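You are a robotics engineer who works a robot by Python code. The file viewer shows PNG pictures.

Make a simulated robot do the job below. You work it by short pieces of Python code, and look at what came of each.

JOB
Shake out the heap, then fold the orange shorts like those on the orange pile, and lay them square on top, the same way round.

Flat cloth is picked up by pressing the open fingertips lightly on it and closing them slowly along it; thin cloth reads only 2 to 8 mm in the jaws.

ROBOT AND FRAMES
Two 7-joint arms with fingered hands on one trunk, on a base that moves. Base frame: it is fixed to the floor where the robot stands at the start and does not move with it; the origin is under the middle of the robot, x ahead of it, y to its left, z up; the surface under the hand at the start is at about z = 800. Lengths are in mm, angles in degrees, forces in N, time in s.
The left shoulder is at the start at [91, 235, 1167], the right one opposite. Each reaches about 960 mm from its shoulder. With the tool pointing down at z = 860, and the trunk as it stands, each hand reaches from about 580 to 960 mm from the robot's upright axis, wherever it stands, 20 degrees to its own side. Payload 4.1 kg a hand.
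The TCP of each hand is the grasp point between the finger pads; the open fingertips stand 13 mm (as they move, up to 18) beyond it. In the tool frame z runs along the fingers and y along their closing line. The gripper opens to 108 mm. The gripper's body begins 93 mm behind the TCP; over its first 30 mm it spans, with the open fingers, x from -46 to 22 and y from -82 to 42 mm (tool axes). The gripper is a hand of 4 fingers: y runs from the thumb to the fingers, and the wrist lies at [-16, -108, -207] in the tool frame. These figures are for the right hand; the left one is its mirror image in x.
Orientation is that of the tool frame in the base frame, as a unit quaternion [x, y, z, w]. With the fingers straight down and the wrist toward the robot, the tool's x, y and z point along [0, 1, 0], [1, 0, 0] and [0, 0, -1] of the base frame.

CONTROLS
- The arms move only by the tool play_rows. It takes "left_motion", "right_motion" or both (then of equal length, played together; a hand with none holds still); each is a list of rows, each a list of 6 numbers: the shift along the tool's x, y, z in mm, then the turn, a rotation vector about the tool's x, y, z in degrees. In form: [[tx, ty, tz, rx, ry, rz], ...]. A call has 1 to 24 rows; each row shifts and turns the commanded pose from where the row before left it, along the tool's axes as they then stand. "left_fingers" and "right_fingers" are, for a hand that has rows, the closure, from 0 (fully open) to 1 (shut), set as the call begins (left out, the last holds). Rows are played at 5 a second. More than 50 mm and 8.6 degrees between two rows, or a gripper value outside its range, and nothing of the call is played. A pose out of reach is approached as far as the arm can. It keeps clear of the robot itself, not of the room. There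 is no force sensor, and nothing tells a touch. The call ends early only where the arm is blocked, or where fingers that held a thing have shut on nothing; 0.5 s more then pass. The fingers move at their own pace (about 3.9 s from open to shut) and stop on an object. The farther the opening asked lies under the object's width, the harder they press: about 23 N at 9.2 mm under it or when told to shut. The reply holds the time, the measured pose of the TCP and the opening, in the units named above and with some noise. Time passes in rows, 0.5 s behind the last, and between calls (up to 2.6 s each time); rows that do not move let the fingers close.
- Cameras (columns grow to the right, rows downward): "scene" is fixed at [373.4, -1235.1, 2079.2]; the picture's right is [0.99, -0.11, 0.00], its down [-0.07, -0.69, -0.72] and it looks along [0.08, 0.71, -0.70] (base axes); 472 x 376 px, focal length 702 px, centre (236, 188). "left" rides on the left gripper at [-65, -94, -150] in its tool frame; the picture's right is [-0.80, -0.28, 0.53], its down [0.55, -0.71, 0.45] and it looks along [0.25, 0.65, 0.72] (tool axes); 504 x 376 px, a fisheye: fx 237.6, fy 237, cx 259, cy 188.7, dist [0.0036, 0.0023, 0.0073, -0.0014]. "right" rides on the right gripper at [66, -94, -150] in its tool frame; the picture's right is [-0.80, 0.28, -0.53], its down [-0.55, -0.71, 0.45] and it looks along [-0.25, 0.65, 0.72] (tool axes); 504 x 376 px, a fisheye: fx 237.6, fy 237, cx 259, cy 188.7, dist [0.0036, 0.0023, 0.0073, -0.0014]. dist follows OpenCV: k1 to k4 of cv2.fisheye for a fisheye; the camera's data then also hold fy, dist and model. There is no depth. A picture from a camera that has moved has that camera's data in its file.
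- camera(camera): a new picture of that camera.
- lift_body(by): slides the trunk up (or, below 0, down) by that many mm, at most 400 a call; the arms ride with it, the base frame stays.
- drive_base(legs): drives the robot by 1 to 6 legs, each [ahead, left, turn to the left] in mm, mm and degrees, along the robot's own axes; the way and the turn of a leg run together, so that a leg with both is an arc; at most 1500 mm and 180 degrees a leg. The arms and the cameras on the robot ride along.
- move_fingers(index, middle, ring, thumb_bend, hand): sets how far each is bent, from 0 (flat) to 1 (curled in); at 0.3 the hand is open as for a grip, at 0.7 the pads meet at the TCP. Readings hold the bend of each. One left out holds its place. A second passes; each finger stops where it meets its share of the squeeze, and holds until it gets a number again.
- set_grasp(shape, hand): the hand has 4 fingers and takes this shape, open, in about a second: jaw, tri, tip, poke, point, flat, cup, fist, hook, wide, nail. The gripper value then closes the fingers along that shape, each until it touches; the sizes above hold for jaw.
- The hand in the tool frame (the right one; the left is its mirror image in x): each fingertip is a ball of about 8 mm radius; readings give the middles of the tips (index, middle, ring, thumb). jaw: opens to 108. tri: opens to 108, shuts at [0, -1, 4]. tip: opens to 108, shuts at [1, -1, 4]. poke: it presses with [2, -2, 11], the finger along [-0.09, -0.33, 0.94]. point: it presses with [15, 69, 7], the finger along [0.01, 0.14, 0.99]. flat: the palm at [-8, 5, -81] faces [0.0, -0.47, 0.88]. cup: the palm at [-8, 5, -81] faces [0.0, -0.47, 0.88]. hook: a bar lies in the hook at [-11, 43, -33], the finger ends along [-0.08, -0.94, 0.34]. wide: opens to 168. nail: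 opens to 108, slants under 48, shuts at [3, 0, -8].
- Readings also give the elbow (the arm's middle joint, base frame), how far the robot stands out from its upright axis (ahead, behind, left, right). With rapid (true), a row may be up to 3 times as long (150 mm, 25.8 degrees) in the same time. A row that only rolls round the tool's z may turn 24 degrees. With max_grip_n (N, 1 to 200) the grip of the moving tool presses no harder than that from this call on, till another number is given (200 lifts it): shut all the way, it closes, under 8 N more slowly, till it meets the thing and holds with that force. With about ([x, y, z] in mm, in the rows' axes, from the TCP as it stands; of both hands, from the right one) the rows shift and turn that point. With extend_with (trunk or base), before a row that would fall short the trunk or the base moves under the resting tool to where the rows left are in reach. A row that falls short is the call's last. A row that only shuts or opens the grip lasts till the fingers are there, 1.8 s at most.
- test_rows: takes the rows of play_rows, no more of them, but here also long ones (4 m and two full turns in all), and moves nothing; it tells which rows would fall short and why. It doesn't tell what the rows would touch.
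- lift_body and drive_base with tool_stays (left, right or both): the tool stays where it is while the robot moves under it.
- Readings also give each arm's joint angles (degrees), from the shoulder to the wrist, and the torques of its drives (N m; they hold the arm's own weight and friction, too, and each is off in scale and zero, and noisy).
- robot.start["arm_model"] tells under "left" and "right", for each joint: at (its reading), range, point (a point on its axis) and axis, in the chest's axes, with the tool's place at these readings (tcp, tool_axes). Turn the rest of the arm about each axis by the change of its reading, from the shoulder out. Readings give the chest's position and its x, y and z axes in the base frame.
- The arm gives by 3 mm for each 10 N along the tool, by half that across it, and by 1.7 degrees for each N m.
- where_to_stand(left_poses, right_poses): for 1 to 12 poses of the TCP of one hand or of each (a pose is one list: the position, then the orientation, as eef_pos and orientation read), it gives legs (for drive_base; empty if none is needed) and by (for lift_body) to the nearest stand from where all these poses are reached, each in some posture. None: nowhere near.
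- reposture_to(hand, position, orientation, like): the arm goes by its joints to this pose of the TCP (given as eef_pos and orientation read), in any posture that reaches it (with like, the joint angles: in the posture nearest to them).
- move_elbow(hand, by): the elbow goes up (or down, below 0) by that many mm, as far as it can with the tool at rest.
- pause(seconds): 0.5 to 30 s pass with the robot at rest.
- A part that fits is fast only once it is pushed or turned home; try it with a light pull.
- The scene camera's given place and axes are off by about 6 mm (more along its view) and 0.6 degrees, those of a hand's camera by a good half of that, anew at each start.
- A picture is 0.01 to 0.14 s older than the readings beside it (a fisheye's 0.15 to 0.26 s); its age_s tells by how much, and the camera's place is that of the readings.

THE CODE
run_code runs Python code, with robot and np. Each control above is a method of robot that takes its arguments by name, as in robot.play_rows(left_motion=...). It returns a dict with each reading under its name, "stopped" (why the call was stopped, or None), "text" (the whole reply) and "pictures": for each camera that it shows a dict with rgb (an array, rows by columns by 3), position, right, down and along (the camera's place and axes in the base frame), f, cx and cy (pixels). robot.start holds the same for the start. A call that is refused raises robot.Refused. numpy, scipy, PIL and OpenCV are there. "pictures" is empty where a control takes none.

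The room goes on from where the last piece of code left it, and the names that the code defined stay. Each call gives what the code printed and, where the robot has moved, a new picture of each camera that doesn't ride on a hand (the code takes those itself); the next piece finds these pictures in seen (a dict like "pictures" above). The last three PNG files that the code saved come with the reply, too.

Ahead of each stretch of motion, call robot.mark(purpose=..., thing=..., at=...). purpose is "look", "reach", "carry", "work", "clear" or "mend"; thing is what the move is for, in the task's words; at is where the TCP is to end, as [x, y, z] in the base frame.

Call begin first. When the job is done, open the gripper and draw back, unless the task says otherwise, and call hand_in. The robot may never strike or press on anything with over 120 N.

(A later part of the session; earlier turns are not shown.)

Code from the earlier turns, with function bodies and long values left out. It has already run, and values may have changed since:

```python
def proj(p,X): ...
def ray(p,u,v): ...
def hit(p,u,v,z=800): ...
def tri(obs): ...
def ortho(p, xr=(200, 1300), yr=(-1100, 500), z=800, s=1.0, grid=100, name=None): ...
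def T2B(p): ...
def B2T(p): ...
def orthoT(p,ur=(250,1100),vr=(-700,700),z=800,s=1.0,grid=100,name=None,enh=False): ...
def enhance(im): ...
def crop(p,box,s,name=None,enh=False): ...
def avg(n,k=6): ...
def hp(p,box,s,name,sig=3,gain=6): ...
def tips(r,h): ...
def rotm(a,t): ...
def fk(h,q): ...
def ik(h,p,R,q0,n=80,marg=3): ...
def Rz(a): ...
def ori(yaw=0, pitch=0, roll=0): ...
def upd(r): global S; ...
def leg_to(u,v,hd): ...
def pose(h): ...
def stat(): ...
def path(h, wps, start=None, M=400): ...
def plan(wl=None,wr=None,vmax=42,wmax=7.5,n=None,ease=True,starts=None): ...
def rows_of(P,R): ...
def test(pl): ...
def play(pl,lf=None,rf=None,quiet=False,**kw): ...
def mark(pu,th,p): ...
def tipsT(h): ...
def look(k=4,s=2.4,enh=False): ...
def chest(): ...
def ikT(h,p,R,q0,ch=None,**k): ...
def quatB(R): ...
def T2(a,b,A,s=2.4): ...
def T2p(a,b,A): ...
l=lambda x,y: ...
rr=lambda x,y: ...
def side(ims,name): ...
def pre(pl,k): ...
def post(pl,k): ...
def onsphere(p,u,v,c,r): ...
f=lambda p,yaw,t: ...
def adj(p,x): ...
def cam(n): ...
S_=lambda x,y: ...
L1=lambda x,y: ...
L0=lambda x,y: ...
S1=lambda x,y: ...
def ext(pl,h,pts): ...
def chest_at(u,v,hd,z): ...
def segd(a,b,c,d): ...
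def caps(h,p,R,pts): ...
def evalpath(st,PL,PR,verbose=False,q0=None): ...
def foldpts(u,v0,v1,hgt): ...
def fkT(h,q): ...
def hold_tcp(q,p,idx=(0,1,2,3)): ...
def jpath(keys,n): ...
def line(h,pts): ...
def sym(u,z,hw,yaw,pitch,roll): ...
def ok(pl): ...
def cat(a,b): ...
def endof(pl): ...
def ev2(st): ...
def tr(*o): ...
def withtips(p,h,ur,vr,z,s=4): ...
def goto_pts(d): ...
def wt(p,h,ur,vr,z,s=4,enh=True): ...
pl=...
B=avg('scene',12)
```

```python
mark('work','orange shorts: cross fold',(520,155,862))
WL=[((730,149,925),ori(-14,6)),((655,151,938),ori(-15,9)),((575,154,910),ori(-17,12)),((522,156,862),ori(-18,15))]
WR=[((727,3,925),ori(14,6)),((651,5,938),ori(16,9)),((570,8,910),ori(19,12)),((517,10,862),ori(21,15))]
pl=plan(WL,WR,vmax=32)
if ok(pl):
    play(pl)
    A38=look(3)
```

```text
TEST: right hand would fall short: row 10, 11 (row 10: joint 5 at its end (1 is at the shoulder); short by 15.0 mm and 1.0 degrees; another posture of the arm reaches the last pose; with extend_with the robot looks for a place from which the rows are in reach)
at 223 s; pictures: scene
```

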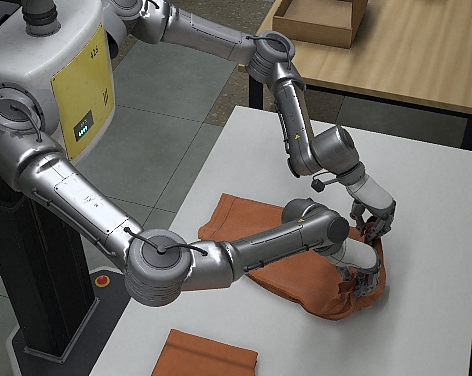

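```python
def mk(yr,pr):
    WL=[((730,149,925),ori(-14,5)),((655,151,938),ori(-15,8)),((575,154,910),ori(-17,10)),((522,156,862),ori(-18,12)),((507,156,842),ori(-18,12))]
    f=[.2,.45,.75,1,1]
    WR=[(p,ori(12+(yr-12)*k,3+(pr-3)*k)) for p,k in zip([(727,3,925),(651,5,938),(570,8,910),(517,10,862),(502,10,842)],f)]
    return WL,WR
for yr,pr in[(20,8),(20,3),(20,0),(30,8),(30,3)]:
    WL,WR=mk(yr,pr);print(yr,pr,ok(plan(WL,WR,vmax=32)))
```

```text
20 8 True
20 3 True
20 0 True
30 8 True
30 3 True
at 223 s; pictures: scene
```

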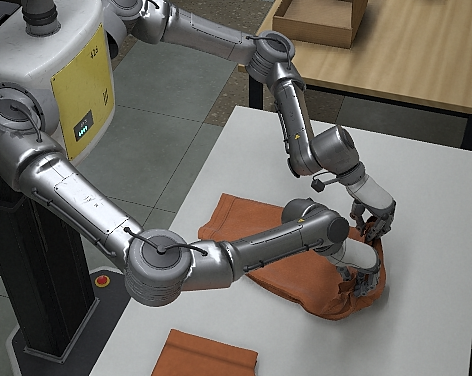

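```python
WL,WR=mk(20,6)
pl=plan(WL[:4],WR[:4],vmax=32)
if ok(pl):
    play(pl)
    A38=look(3)
```

```text
t 225.8 stopped None base [37. 73.] -0.1 chest z 1253.7
left [521.1 156.7 862.1] z [ 0.2  -0.06 -0.98] y [ 0.93 -0.31  0.2 ] w 0.0 q [33.8, 47.1, -78.6, 131.4, -7.4, -74.4, 79.2] elb [ 315.  549. 1033.]
right [516.9   9.6 861.7] z [ 0.09  0.03 -0.99] y [0.94 0.34 0.1 ] w 0.0 q [56.6, 46.6, -75.5, 126.3, -157.3, 74.2, -102.6] elb [ 417. -376. 1134.]
at 226 s; pictures: scene, a.png, b.png, c.png
```

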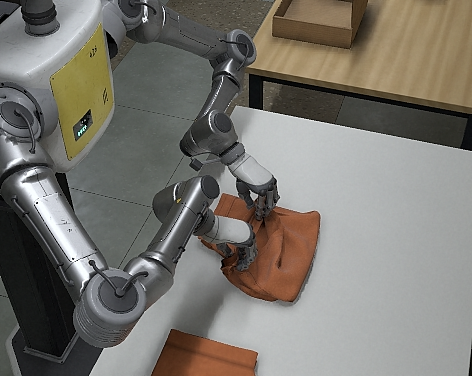

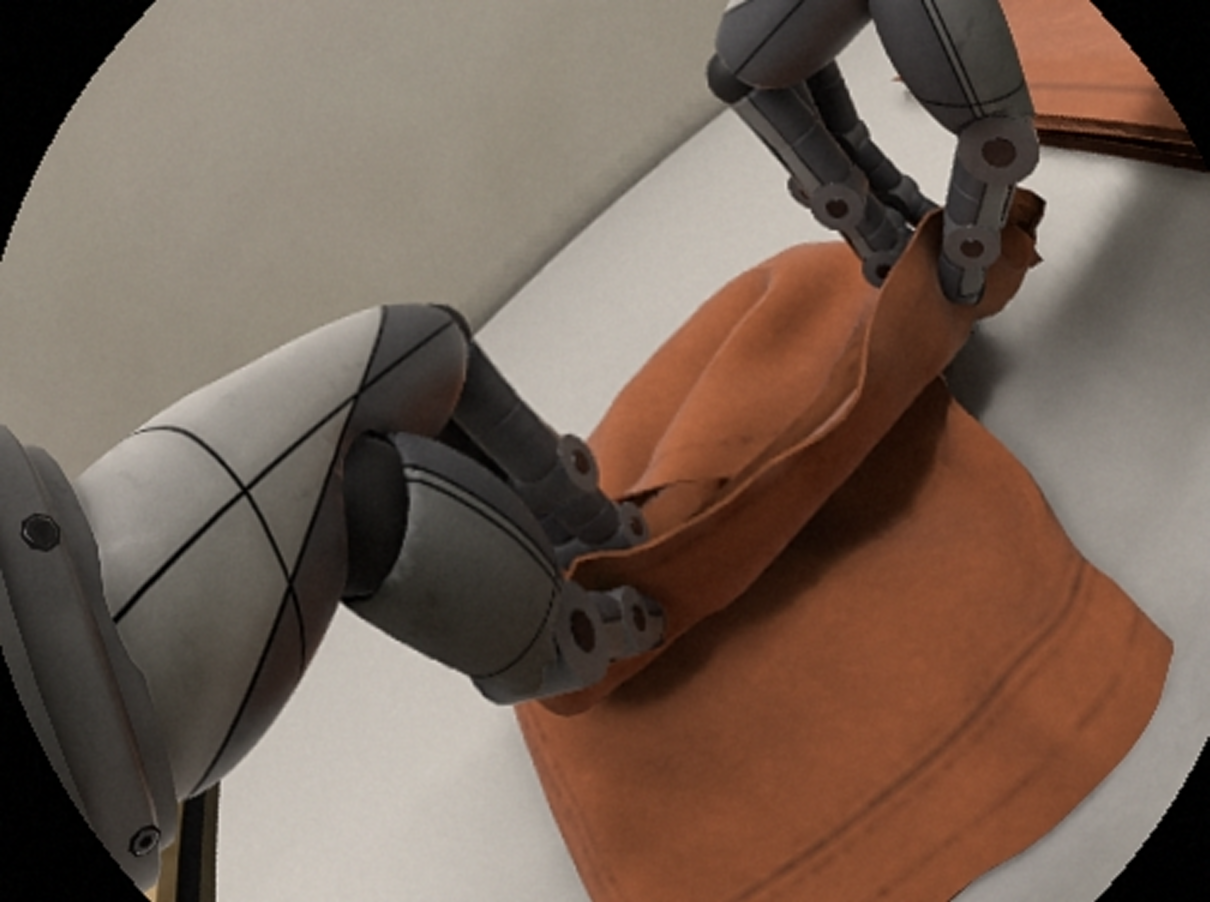

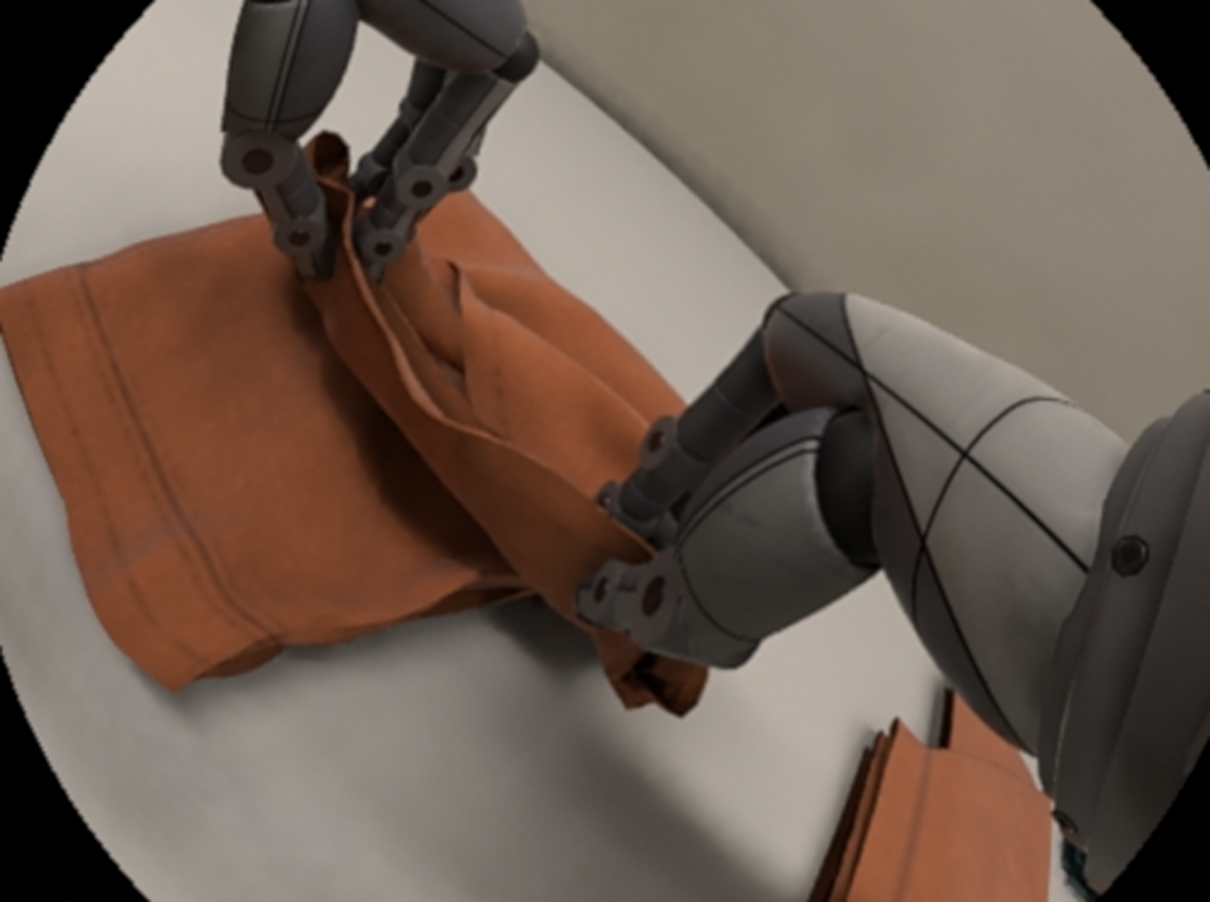

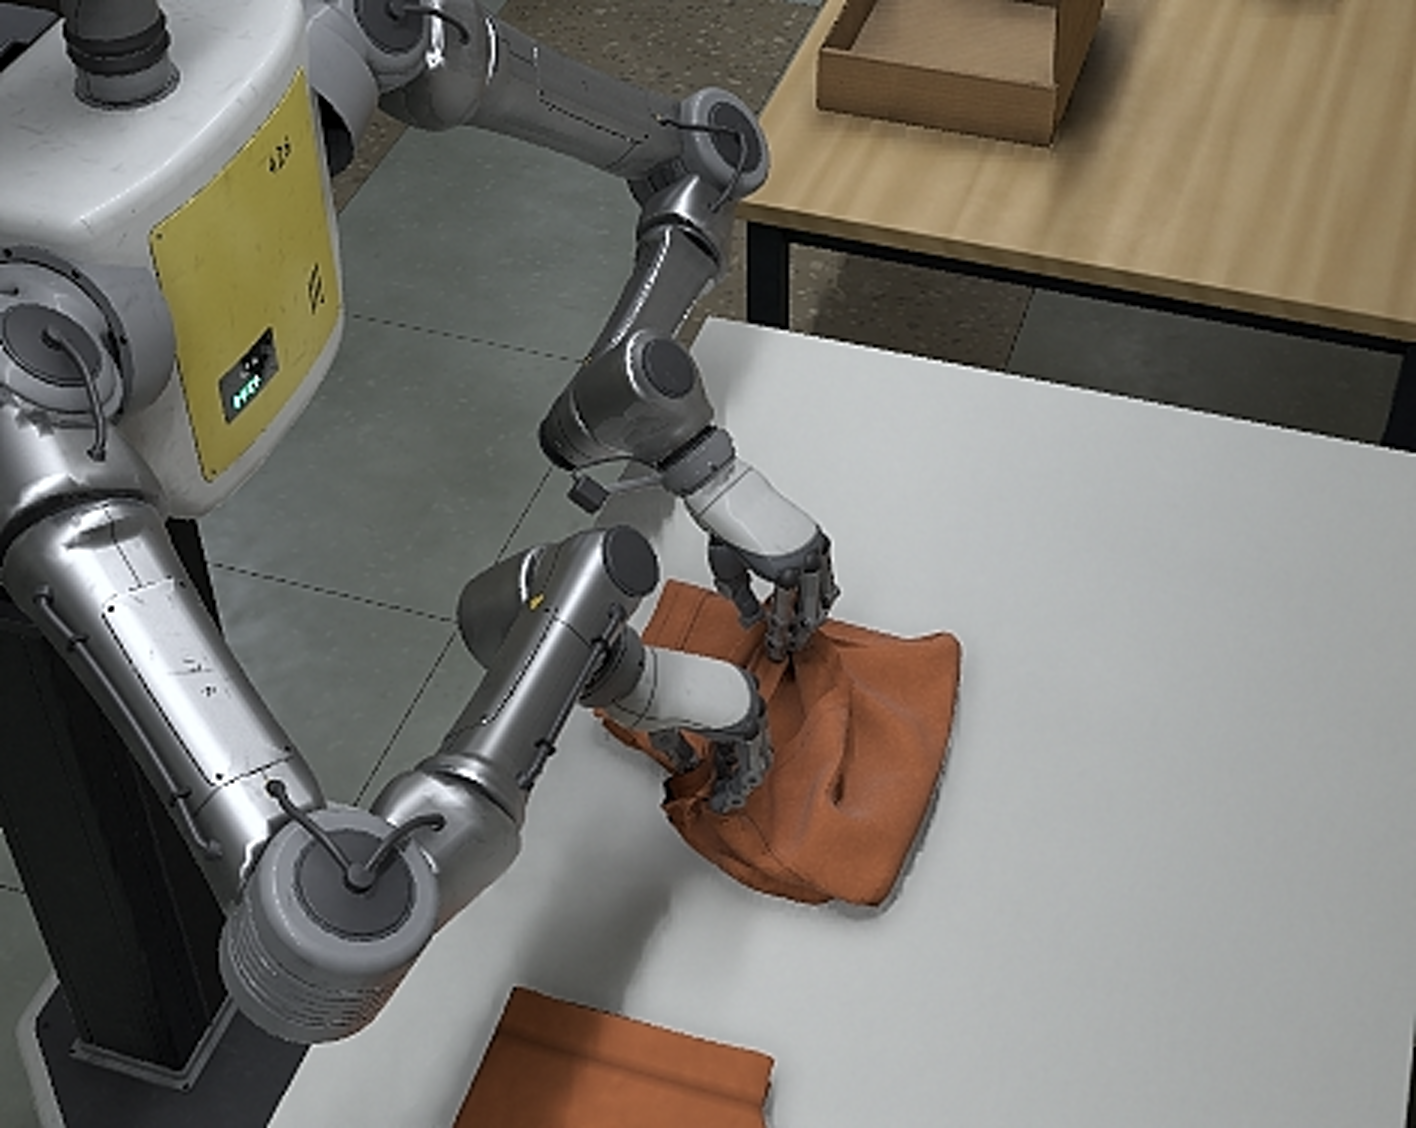

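```python
stat()
B=avg('scene',12)
crop(B,(190,180,340,315),8,'a.png',True)
orthoT(B,(340,760),(-120,340),825,2.2,grid=50,name='b.png')
R_=avg('right',8);crop(R_,(0,40,310,310),4,'c.png',True)
```

```text
t 225.8 stopped None base [37. 73.] -0.1 chest z 1253.7
left [521.1 156.7 862.1] z [ 0.2  -0.06 -0.98] y [ 0.93 -0.31  0.2 ] w 0.0 q [33.8, 47.1, -78.6, 131.4, -7.4, -74.4, 79.2] elb [ 315.  549. 1033.]
right [516.9   9.6 861.7] z [ 0.09  0.03 -0.99] y [0.94 0.34 0.1 ] w 0.0 q [56.6, 46.6, -75.5, 126.3, -157.3, 74.2, -102.6] elb [ 417. -376. 1134.]
at 226 s; pictures: a.png, b.png, c.png
```

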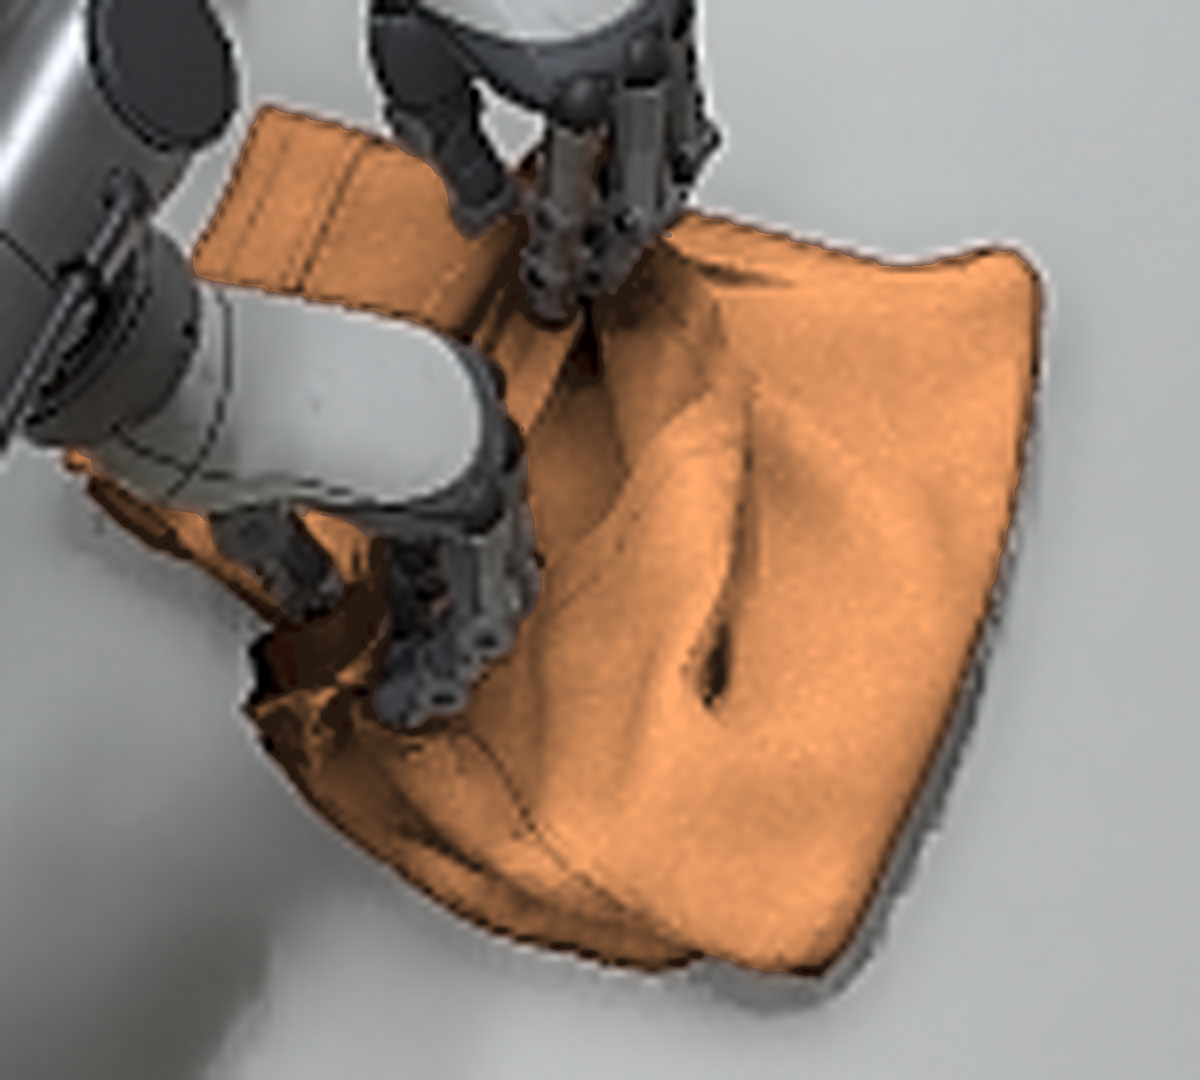

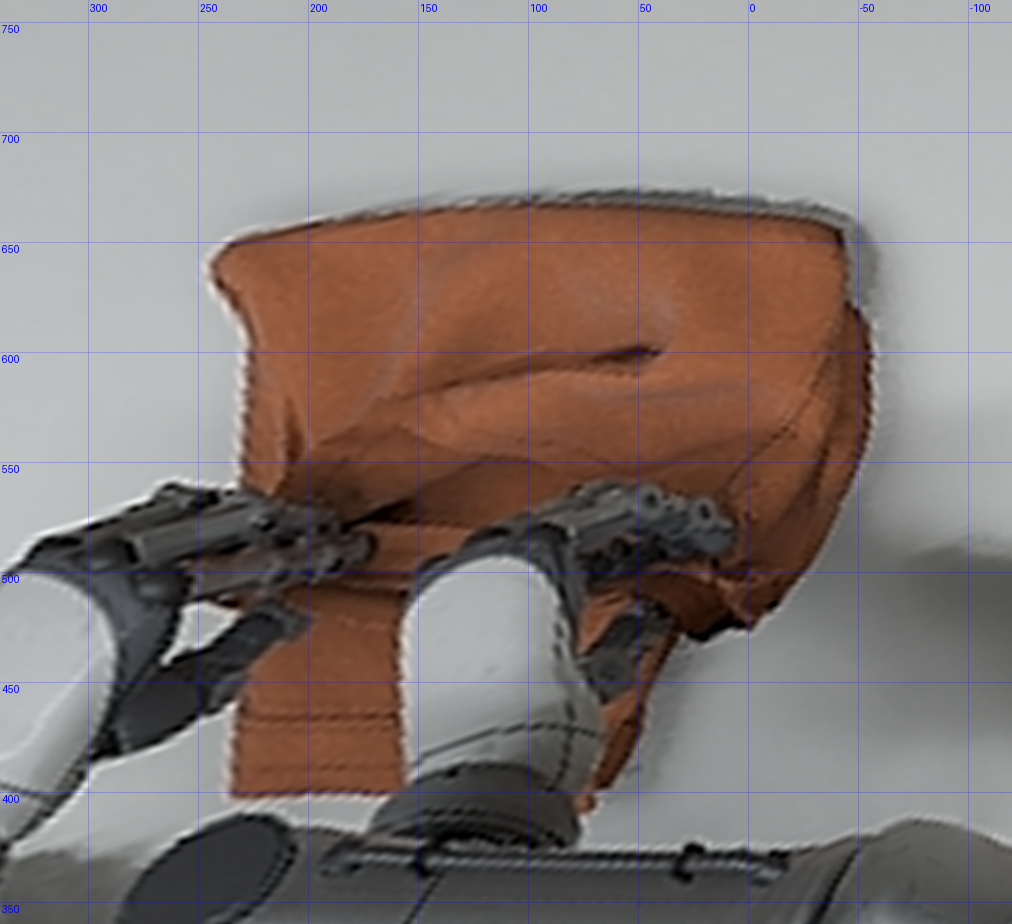

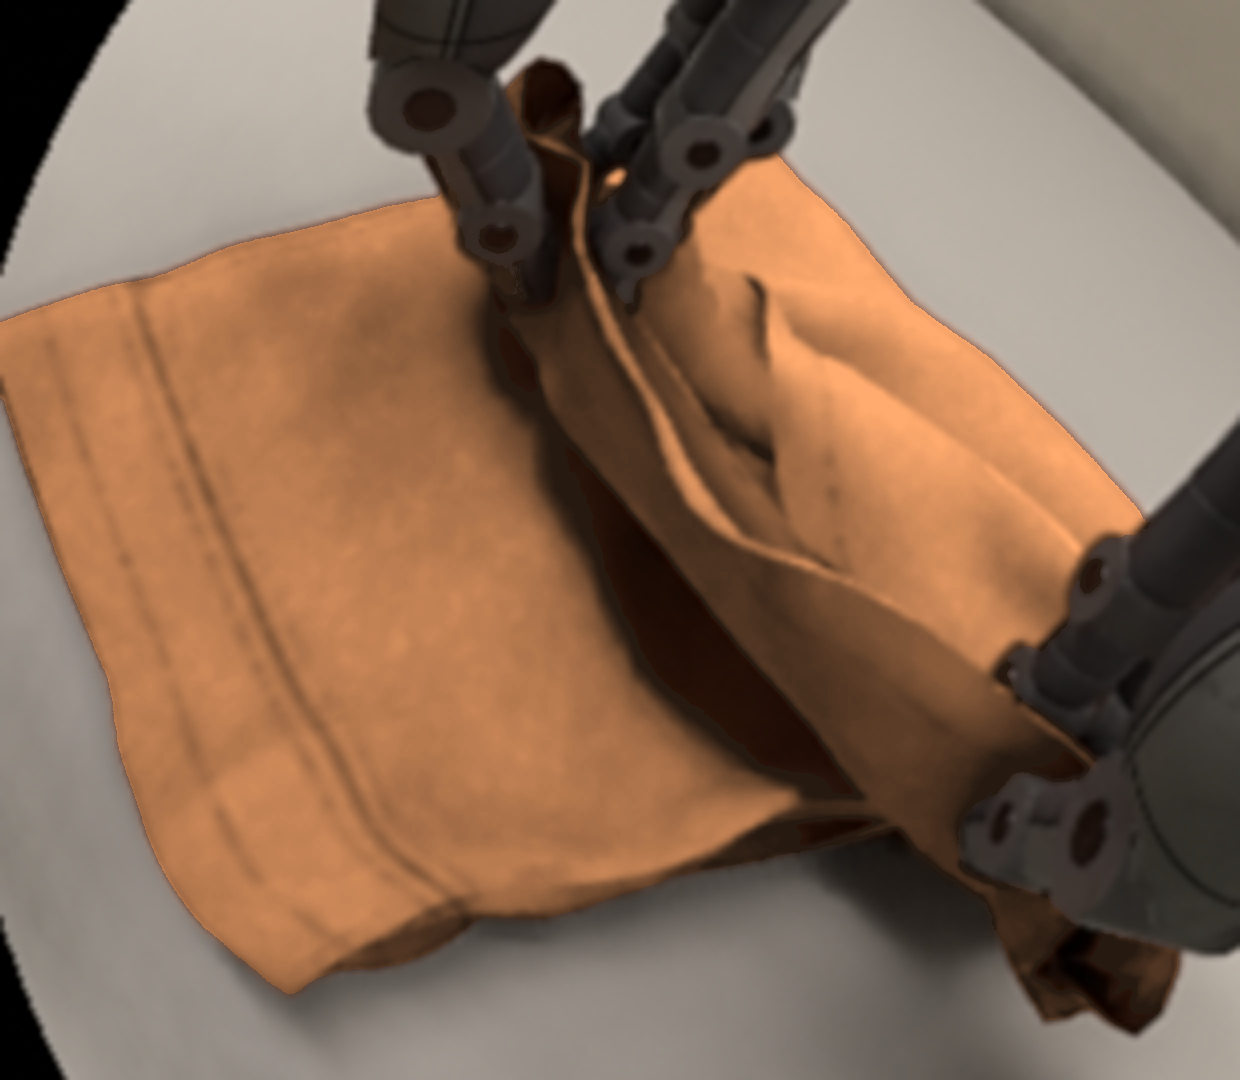

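```python
p1=plan([((508,156,843),ori(-18,10))],[((502,9,841),ori(22,3))],vmax=15,n=3)
st=endof(p1)
p2=plan([((480,162,845),ori(-18,6)),((462,166,862),ori(-18,3)),((490,185,915),ori(-15,0)),((570,205,935),ori(-10,0))],[((475,2,842),ori(24,0)),((458,-3,860),ori(25,-2)),((490,-10,915),ori(20,0)),((570,-10,935),ori(10,0))],vmax=28,starts=st)
if ok(cat(p1,p2)):
    mark('work','orange shorts: cross fold',(508,156,843))
    play(p1,quiet=True)
    z=[[0]*6]*4
    upd(robot.play_rows(left_motion=z,right_motion=z,left_fingers=0.55,right_fingers=0.55))
    mark('clear','orange shorts',(570,205,935))
    play(p2)
    A39=look(4)
```

```text
t 231.9 stopped None base [37. 73.] -0.1 chest z 1253.1
left [570.1 205.8 935.6] z [ 0. -0. -1.] y [ 0.98 -0.18  0.  ] w 46.7 q [44.9, 52.7, -66.1, 134.9, 24.6, -84.0, 77.2] elb [ 360.  563. 1105.]
right [569.9  -9.9 935.4] z [ 0.01  0.   -1.  ] y [0.98 0.18 0.01] w 46.2 q [65.4, 49.3, -68.8, 120.0, -138.5, 78.5, -104.2] elb [ 438. -375. 1193.]
at 232 s; pictures: scene, a.png, b.png, c.png
```

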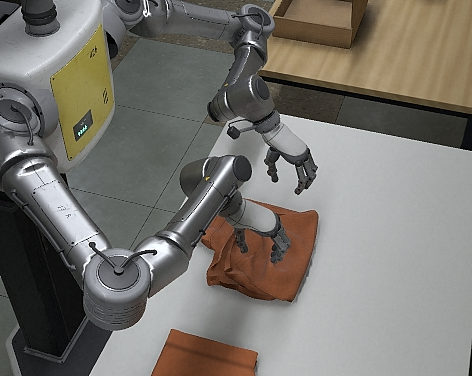

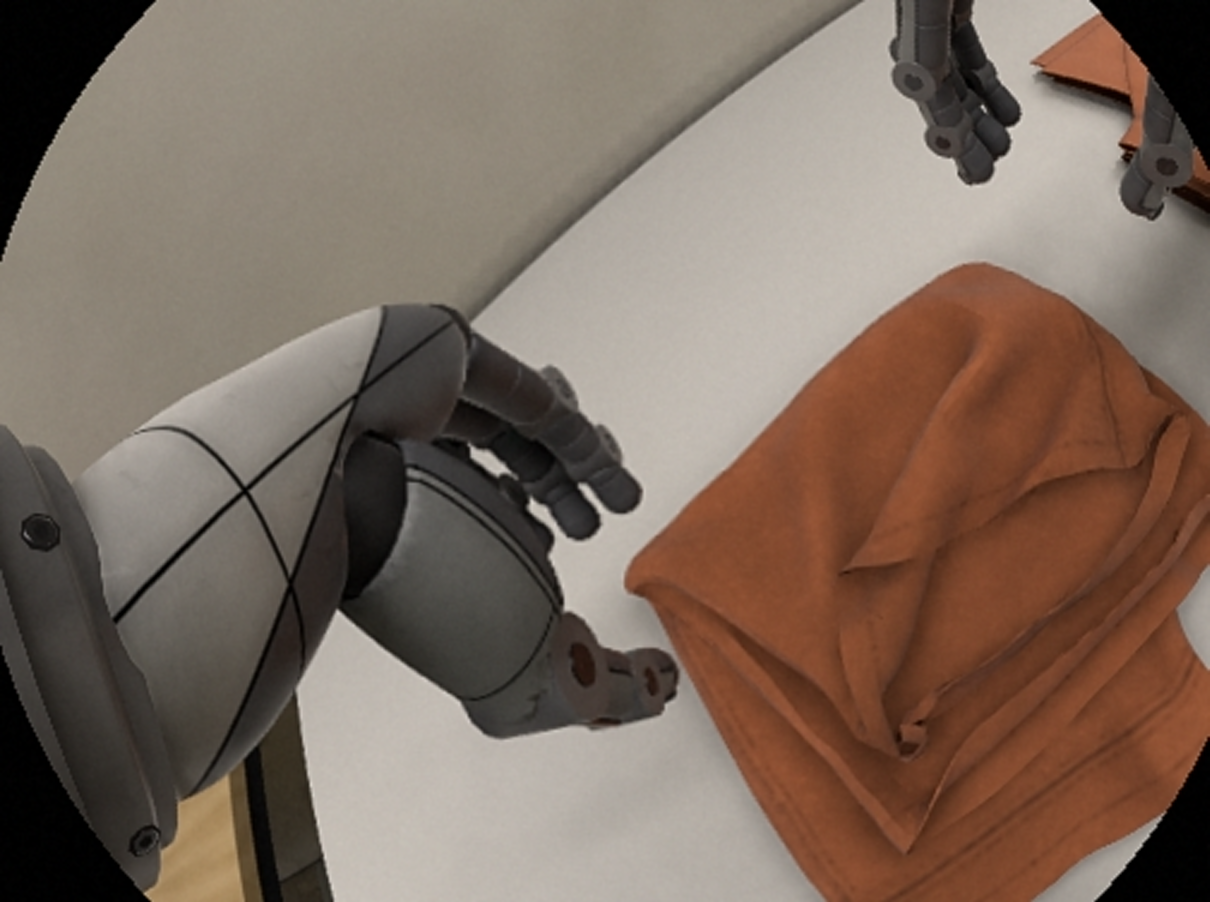

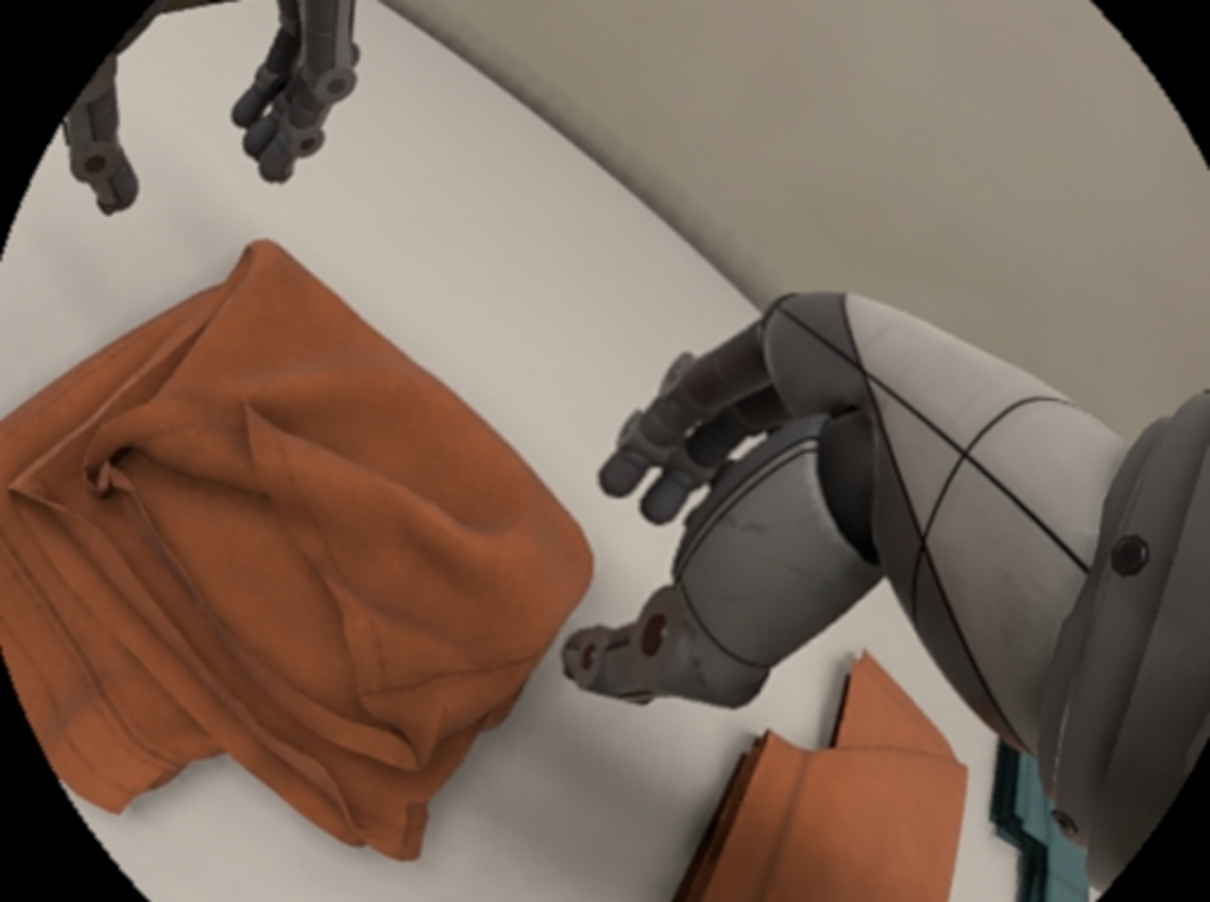

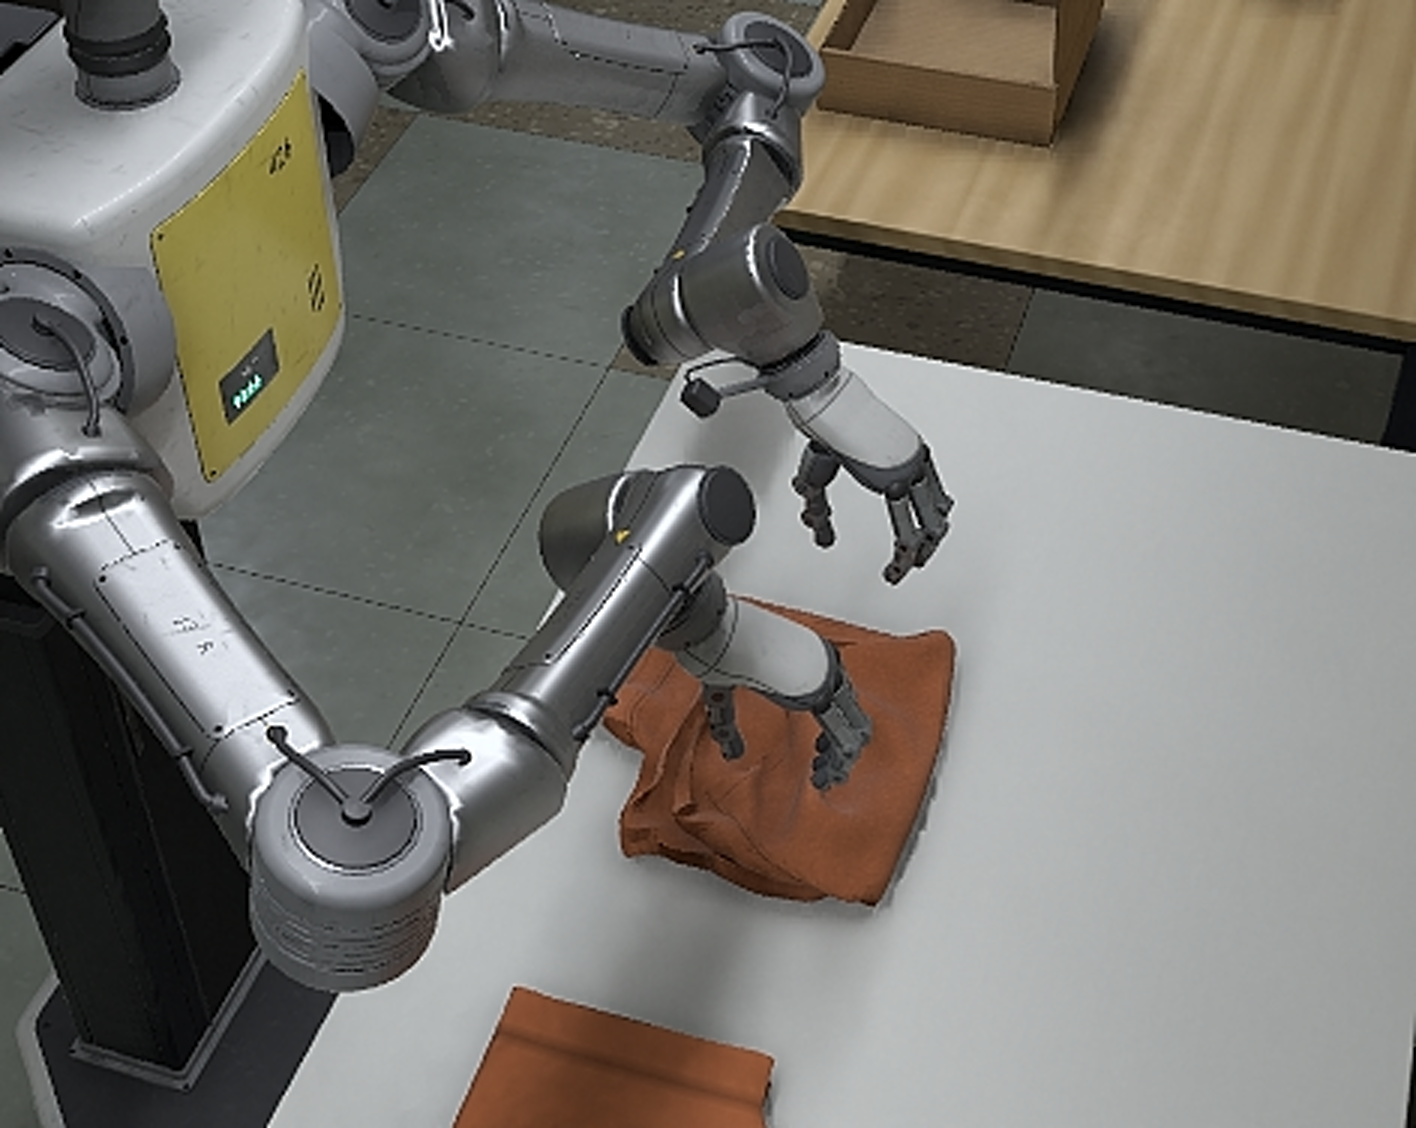

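```python
R_=avg('right',8);L_=avg('left',8)
orthoT(R_,(370,700),(-90,270),825,3.2,grid=50,name='a.png',enh=True)
orthoT(L_,(370,700),(-90,270),825,3.2,grid=50,name='b.png',enh=True)
crop(R_,(0,90,260,370),4,'c.png',True)
print(B2T(R_['position']).round(),B2T(L_['position']).round())
for n,a,b in [('noseL',(628,580),(262,241)),('noseR',(975,263),(590,560)),('flaptip',(843,572),(247,402)),('inner top',(912,740),(100,480)),('inner low',(906,852),(10,489)),('seam hem',(1122,468),(362,693)),('outer 2nd',(1178,418),(417,767))]:
    print(n,T2(a,b,A39))
```

```text
[ 465.   37. 1085.] [ 466.  157. 1086.]
noseL (array([637., 242., 831.]), array([1.7, 1.7]))
noseR (array([631., -26., 835.]), array([0.6, 0.6]))
flaptip (array([557., 151., 844.]), array([2.3, 2.3]))
inner top (array([482., 173., 834.]), array([2.5, 2.5]))
inner low (array([444., 202., 832.]), array([3., 3.]))
seam hem (array([500.,  24., 834.]), array([2.3, 2.3]))
outer 2nd (array([490., -12., 840.]), array([0.4, 0.4]))
at 232 s; pictures: a.png, b.png, c.png
```

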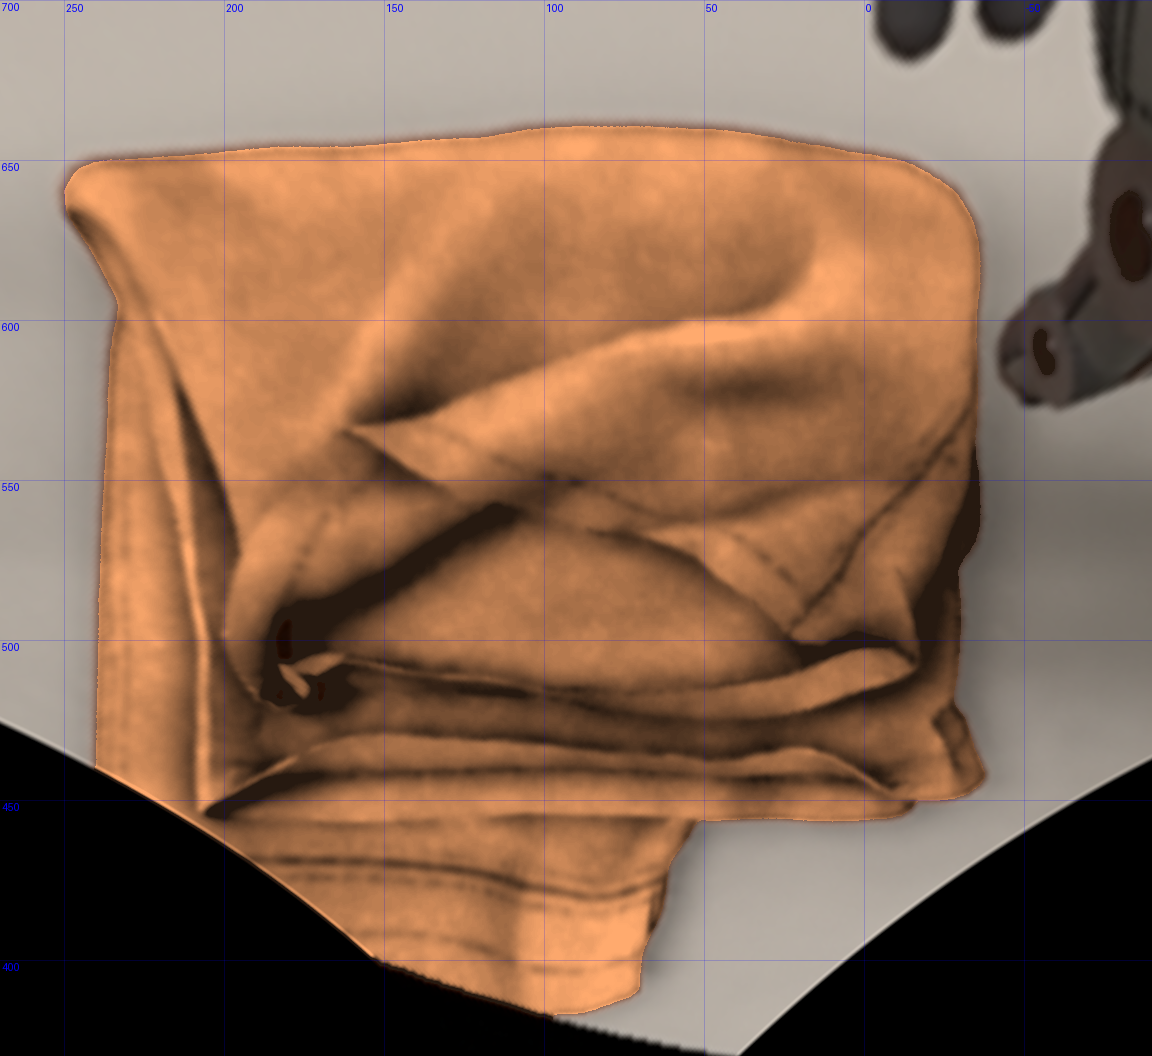

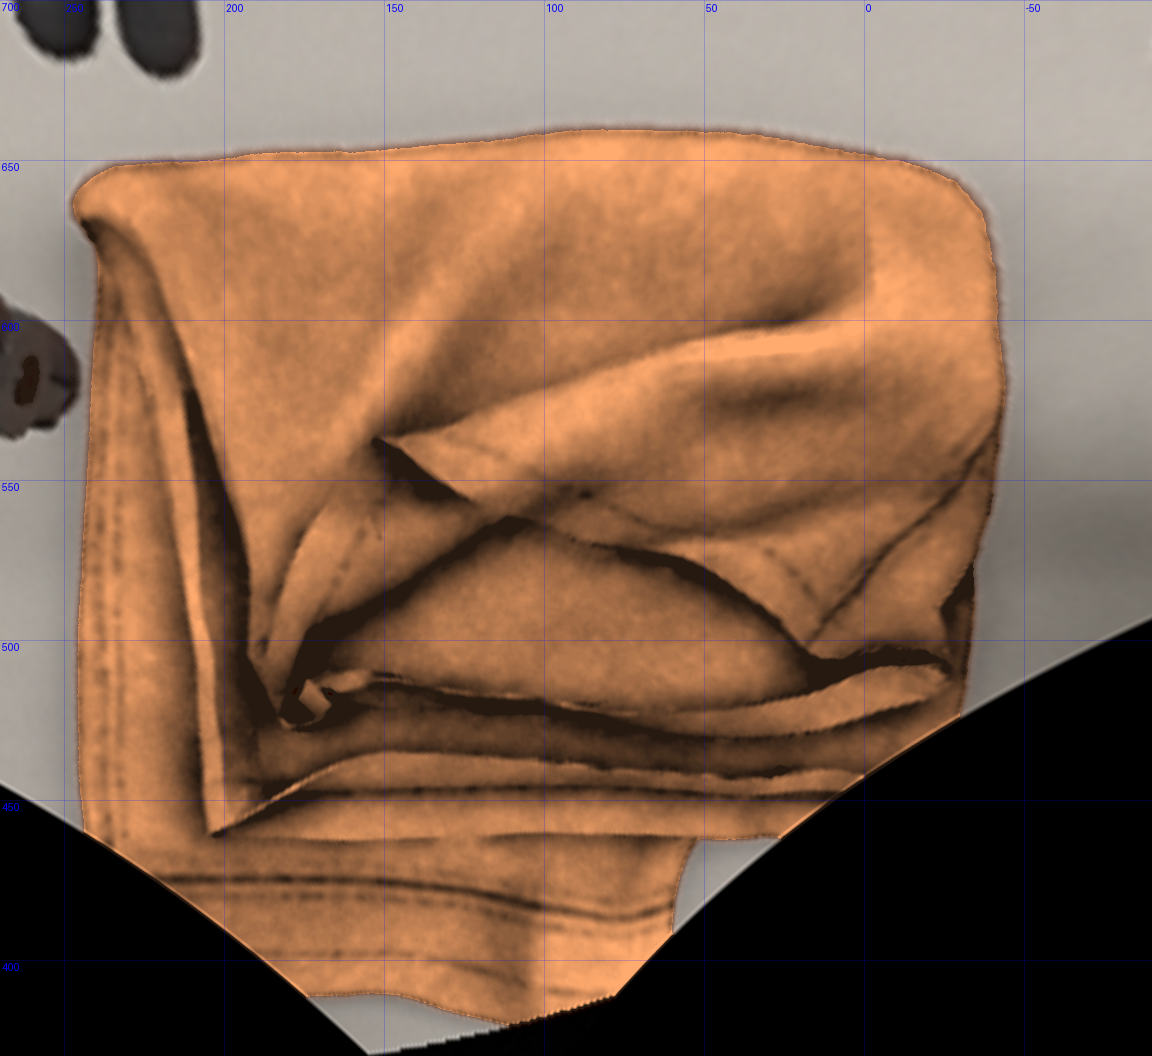

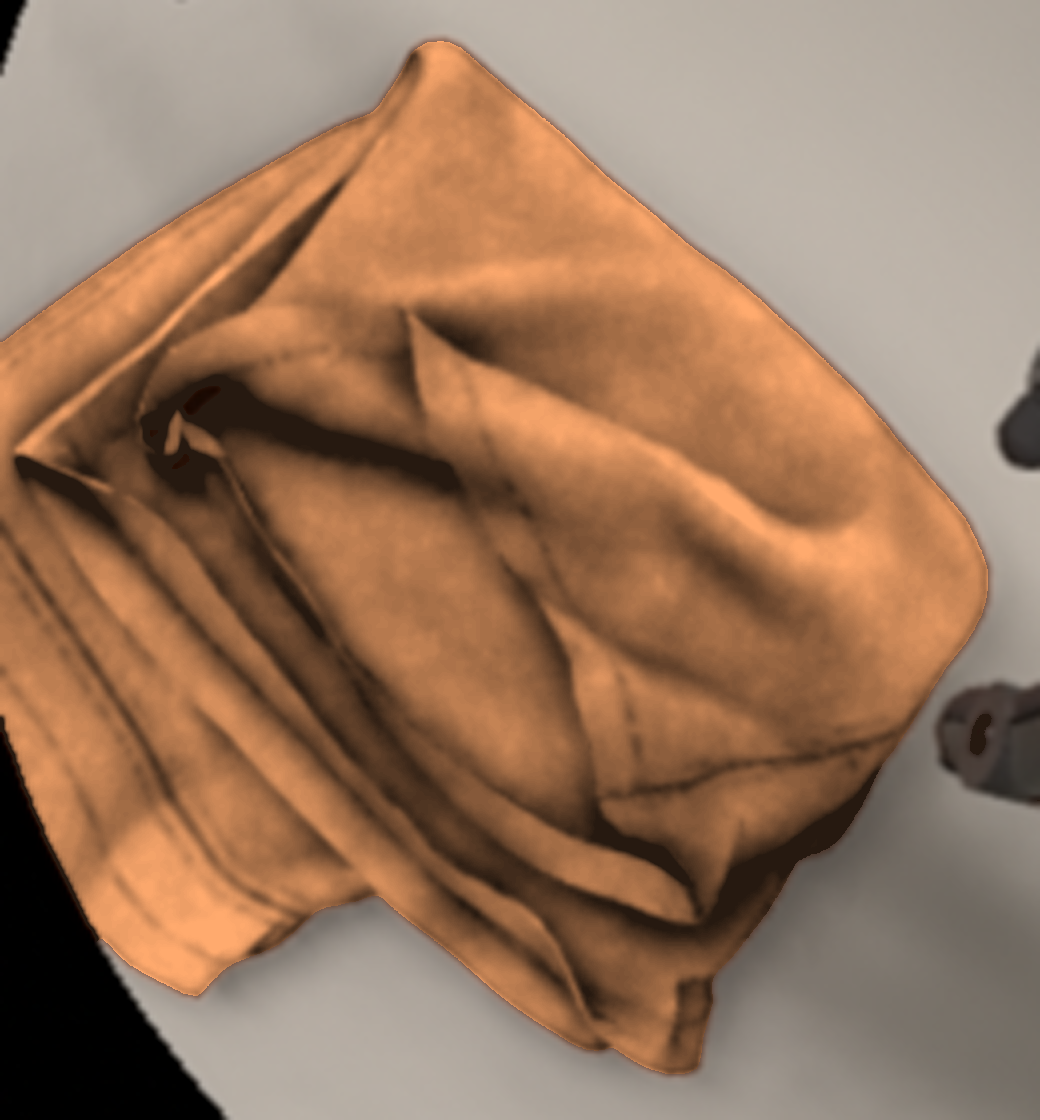

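```python
Rk=ori(-14,-15)
off=Rk@np.array([0.5,32,4.5]);print(off.round(1))
def tipto(u,v,zb):return np.array([u,v,zb+8.])-off
p1=plan([(tipto(584,150,885),ori(-13,-9)),(tipto(580,116,845),Rk)],vmax=30)
p1=ext(p1,'left',[tipto(579,116,828),tipto(576,116,819),tipto(562,116,818),tipto(544,116,817.5),tipto(526,116,817),tipto(510,116,817.5),tipto(503,116,830),tipto(508,120,855)])
p2=plan([((530,170,915),ori(-10,-6)),((570,205,925),ori(-8,0))],starts=endof(p1),vmax=35)
pl=cat(p1,p2)
if ok(pl):
    mark('mend','pleat in the leg of the orange shorts',tipto(510,116,817.5))
    play(pl)
    A40=look(5)
    orthoT(A40['right'],(370,700),(-90,270),825,3.2,grid=50,name='c.png',enh=True)
```

```text
[ 29.   -6.7 -12.6]
t 235.9 stopped None base [37. 73.] -0.1 chest z 1252.8
left [569.7 205.4 924.5] z [-0.  0. -1.] y [ 0.99 -0.14 -0.  ] w 46.7 q [44.3, 51.7, -67.2, 133.9, 22.9, -85.0, 79.3] elb [ 359.  559. 1097.]
right [569.8 -10.  934.7] z [ 0.01  0.   -1.  ] y [0.98 0.18 0.01] w 46.2 q [65.3, 49.3, -68.9, 120.0, -138.6, 78.5, -104.2] elb [ 438. -375. 1192.]
at 236 s; pictures: scene, a.png, b.png, c.png
```

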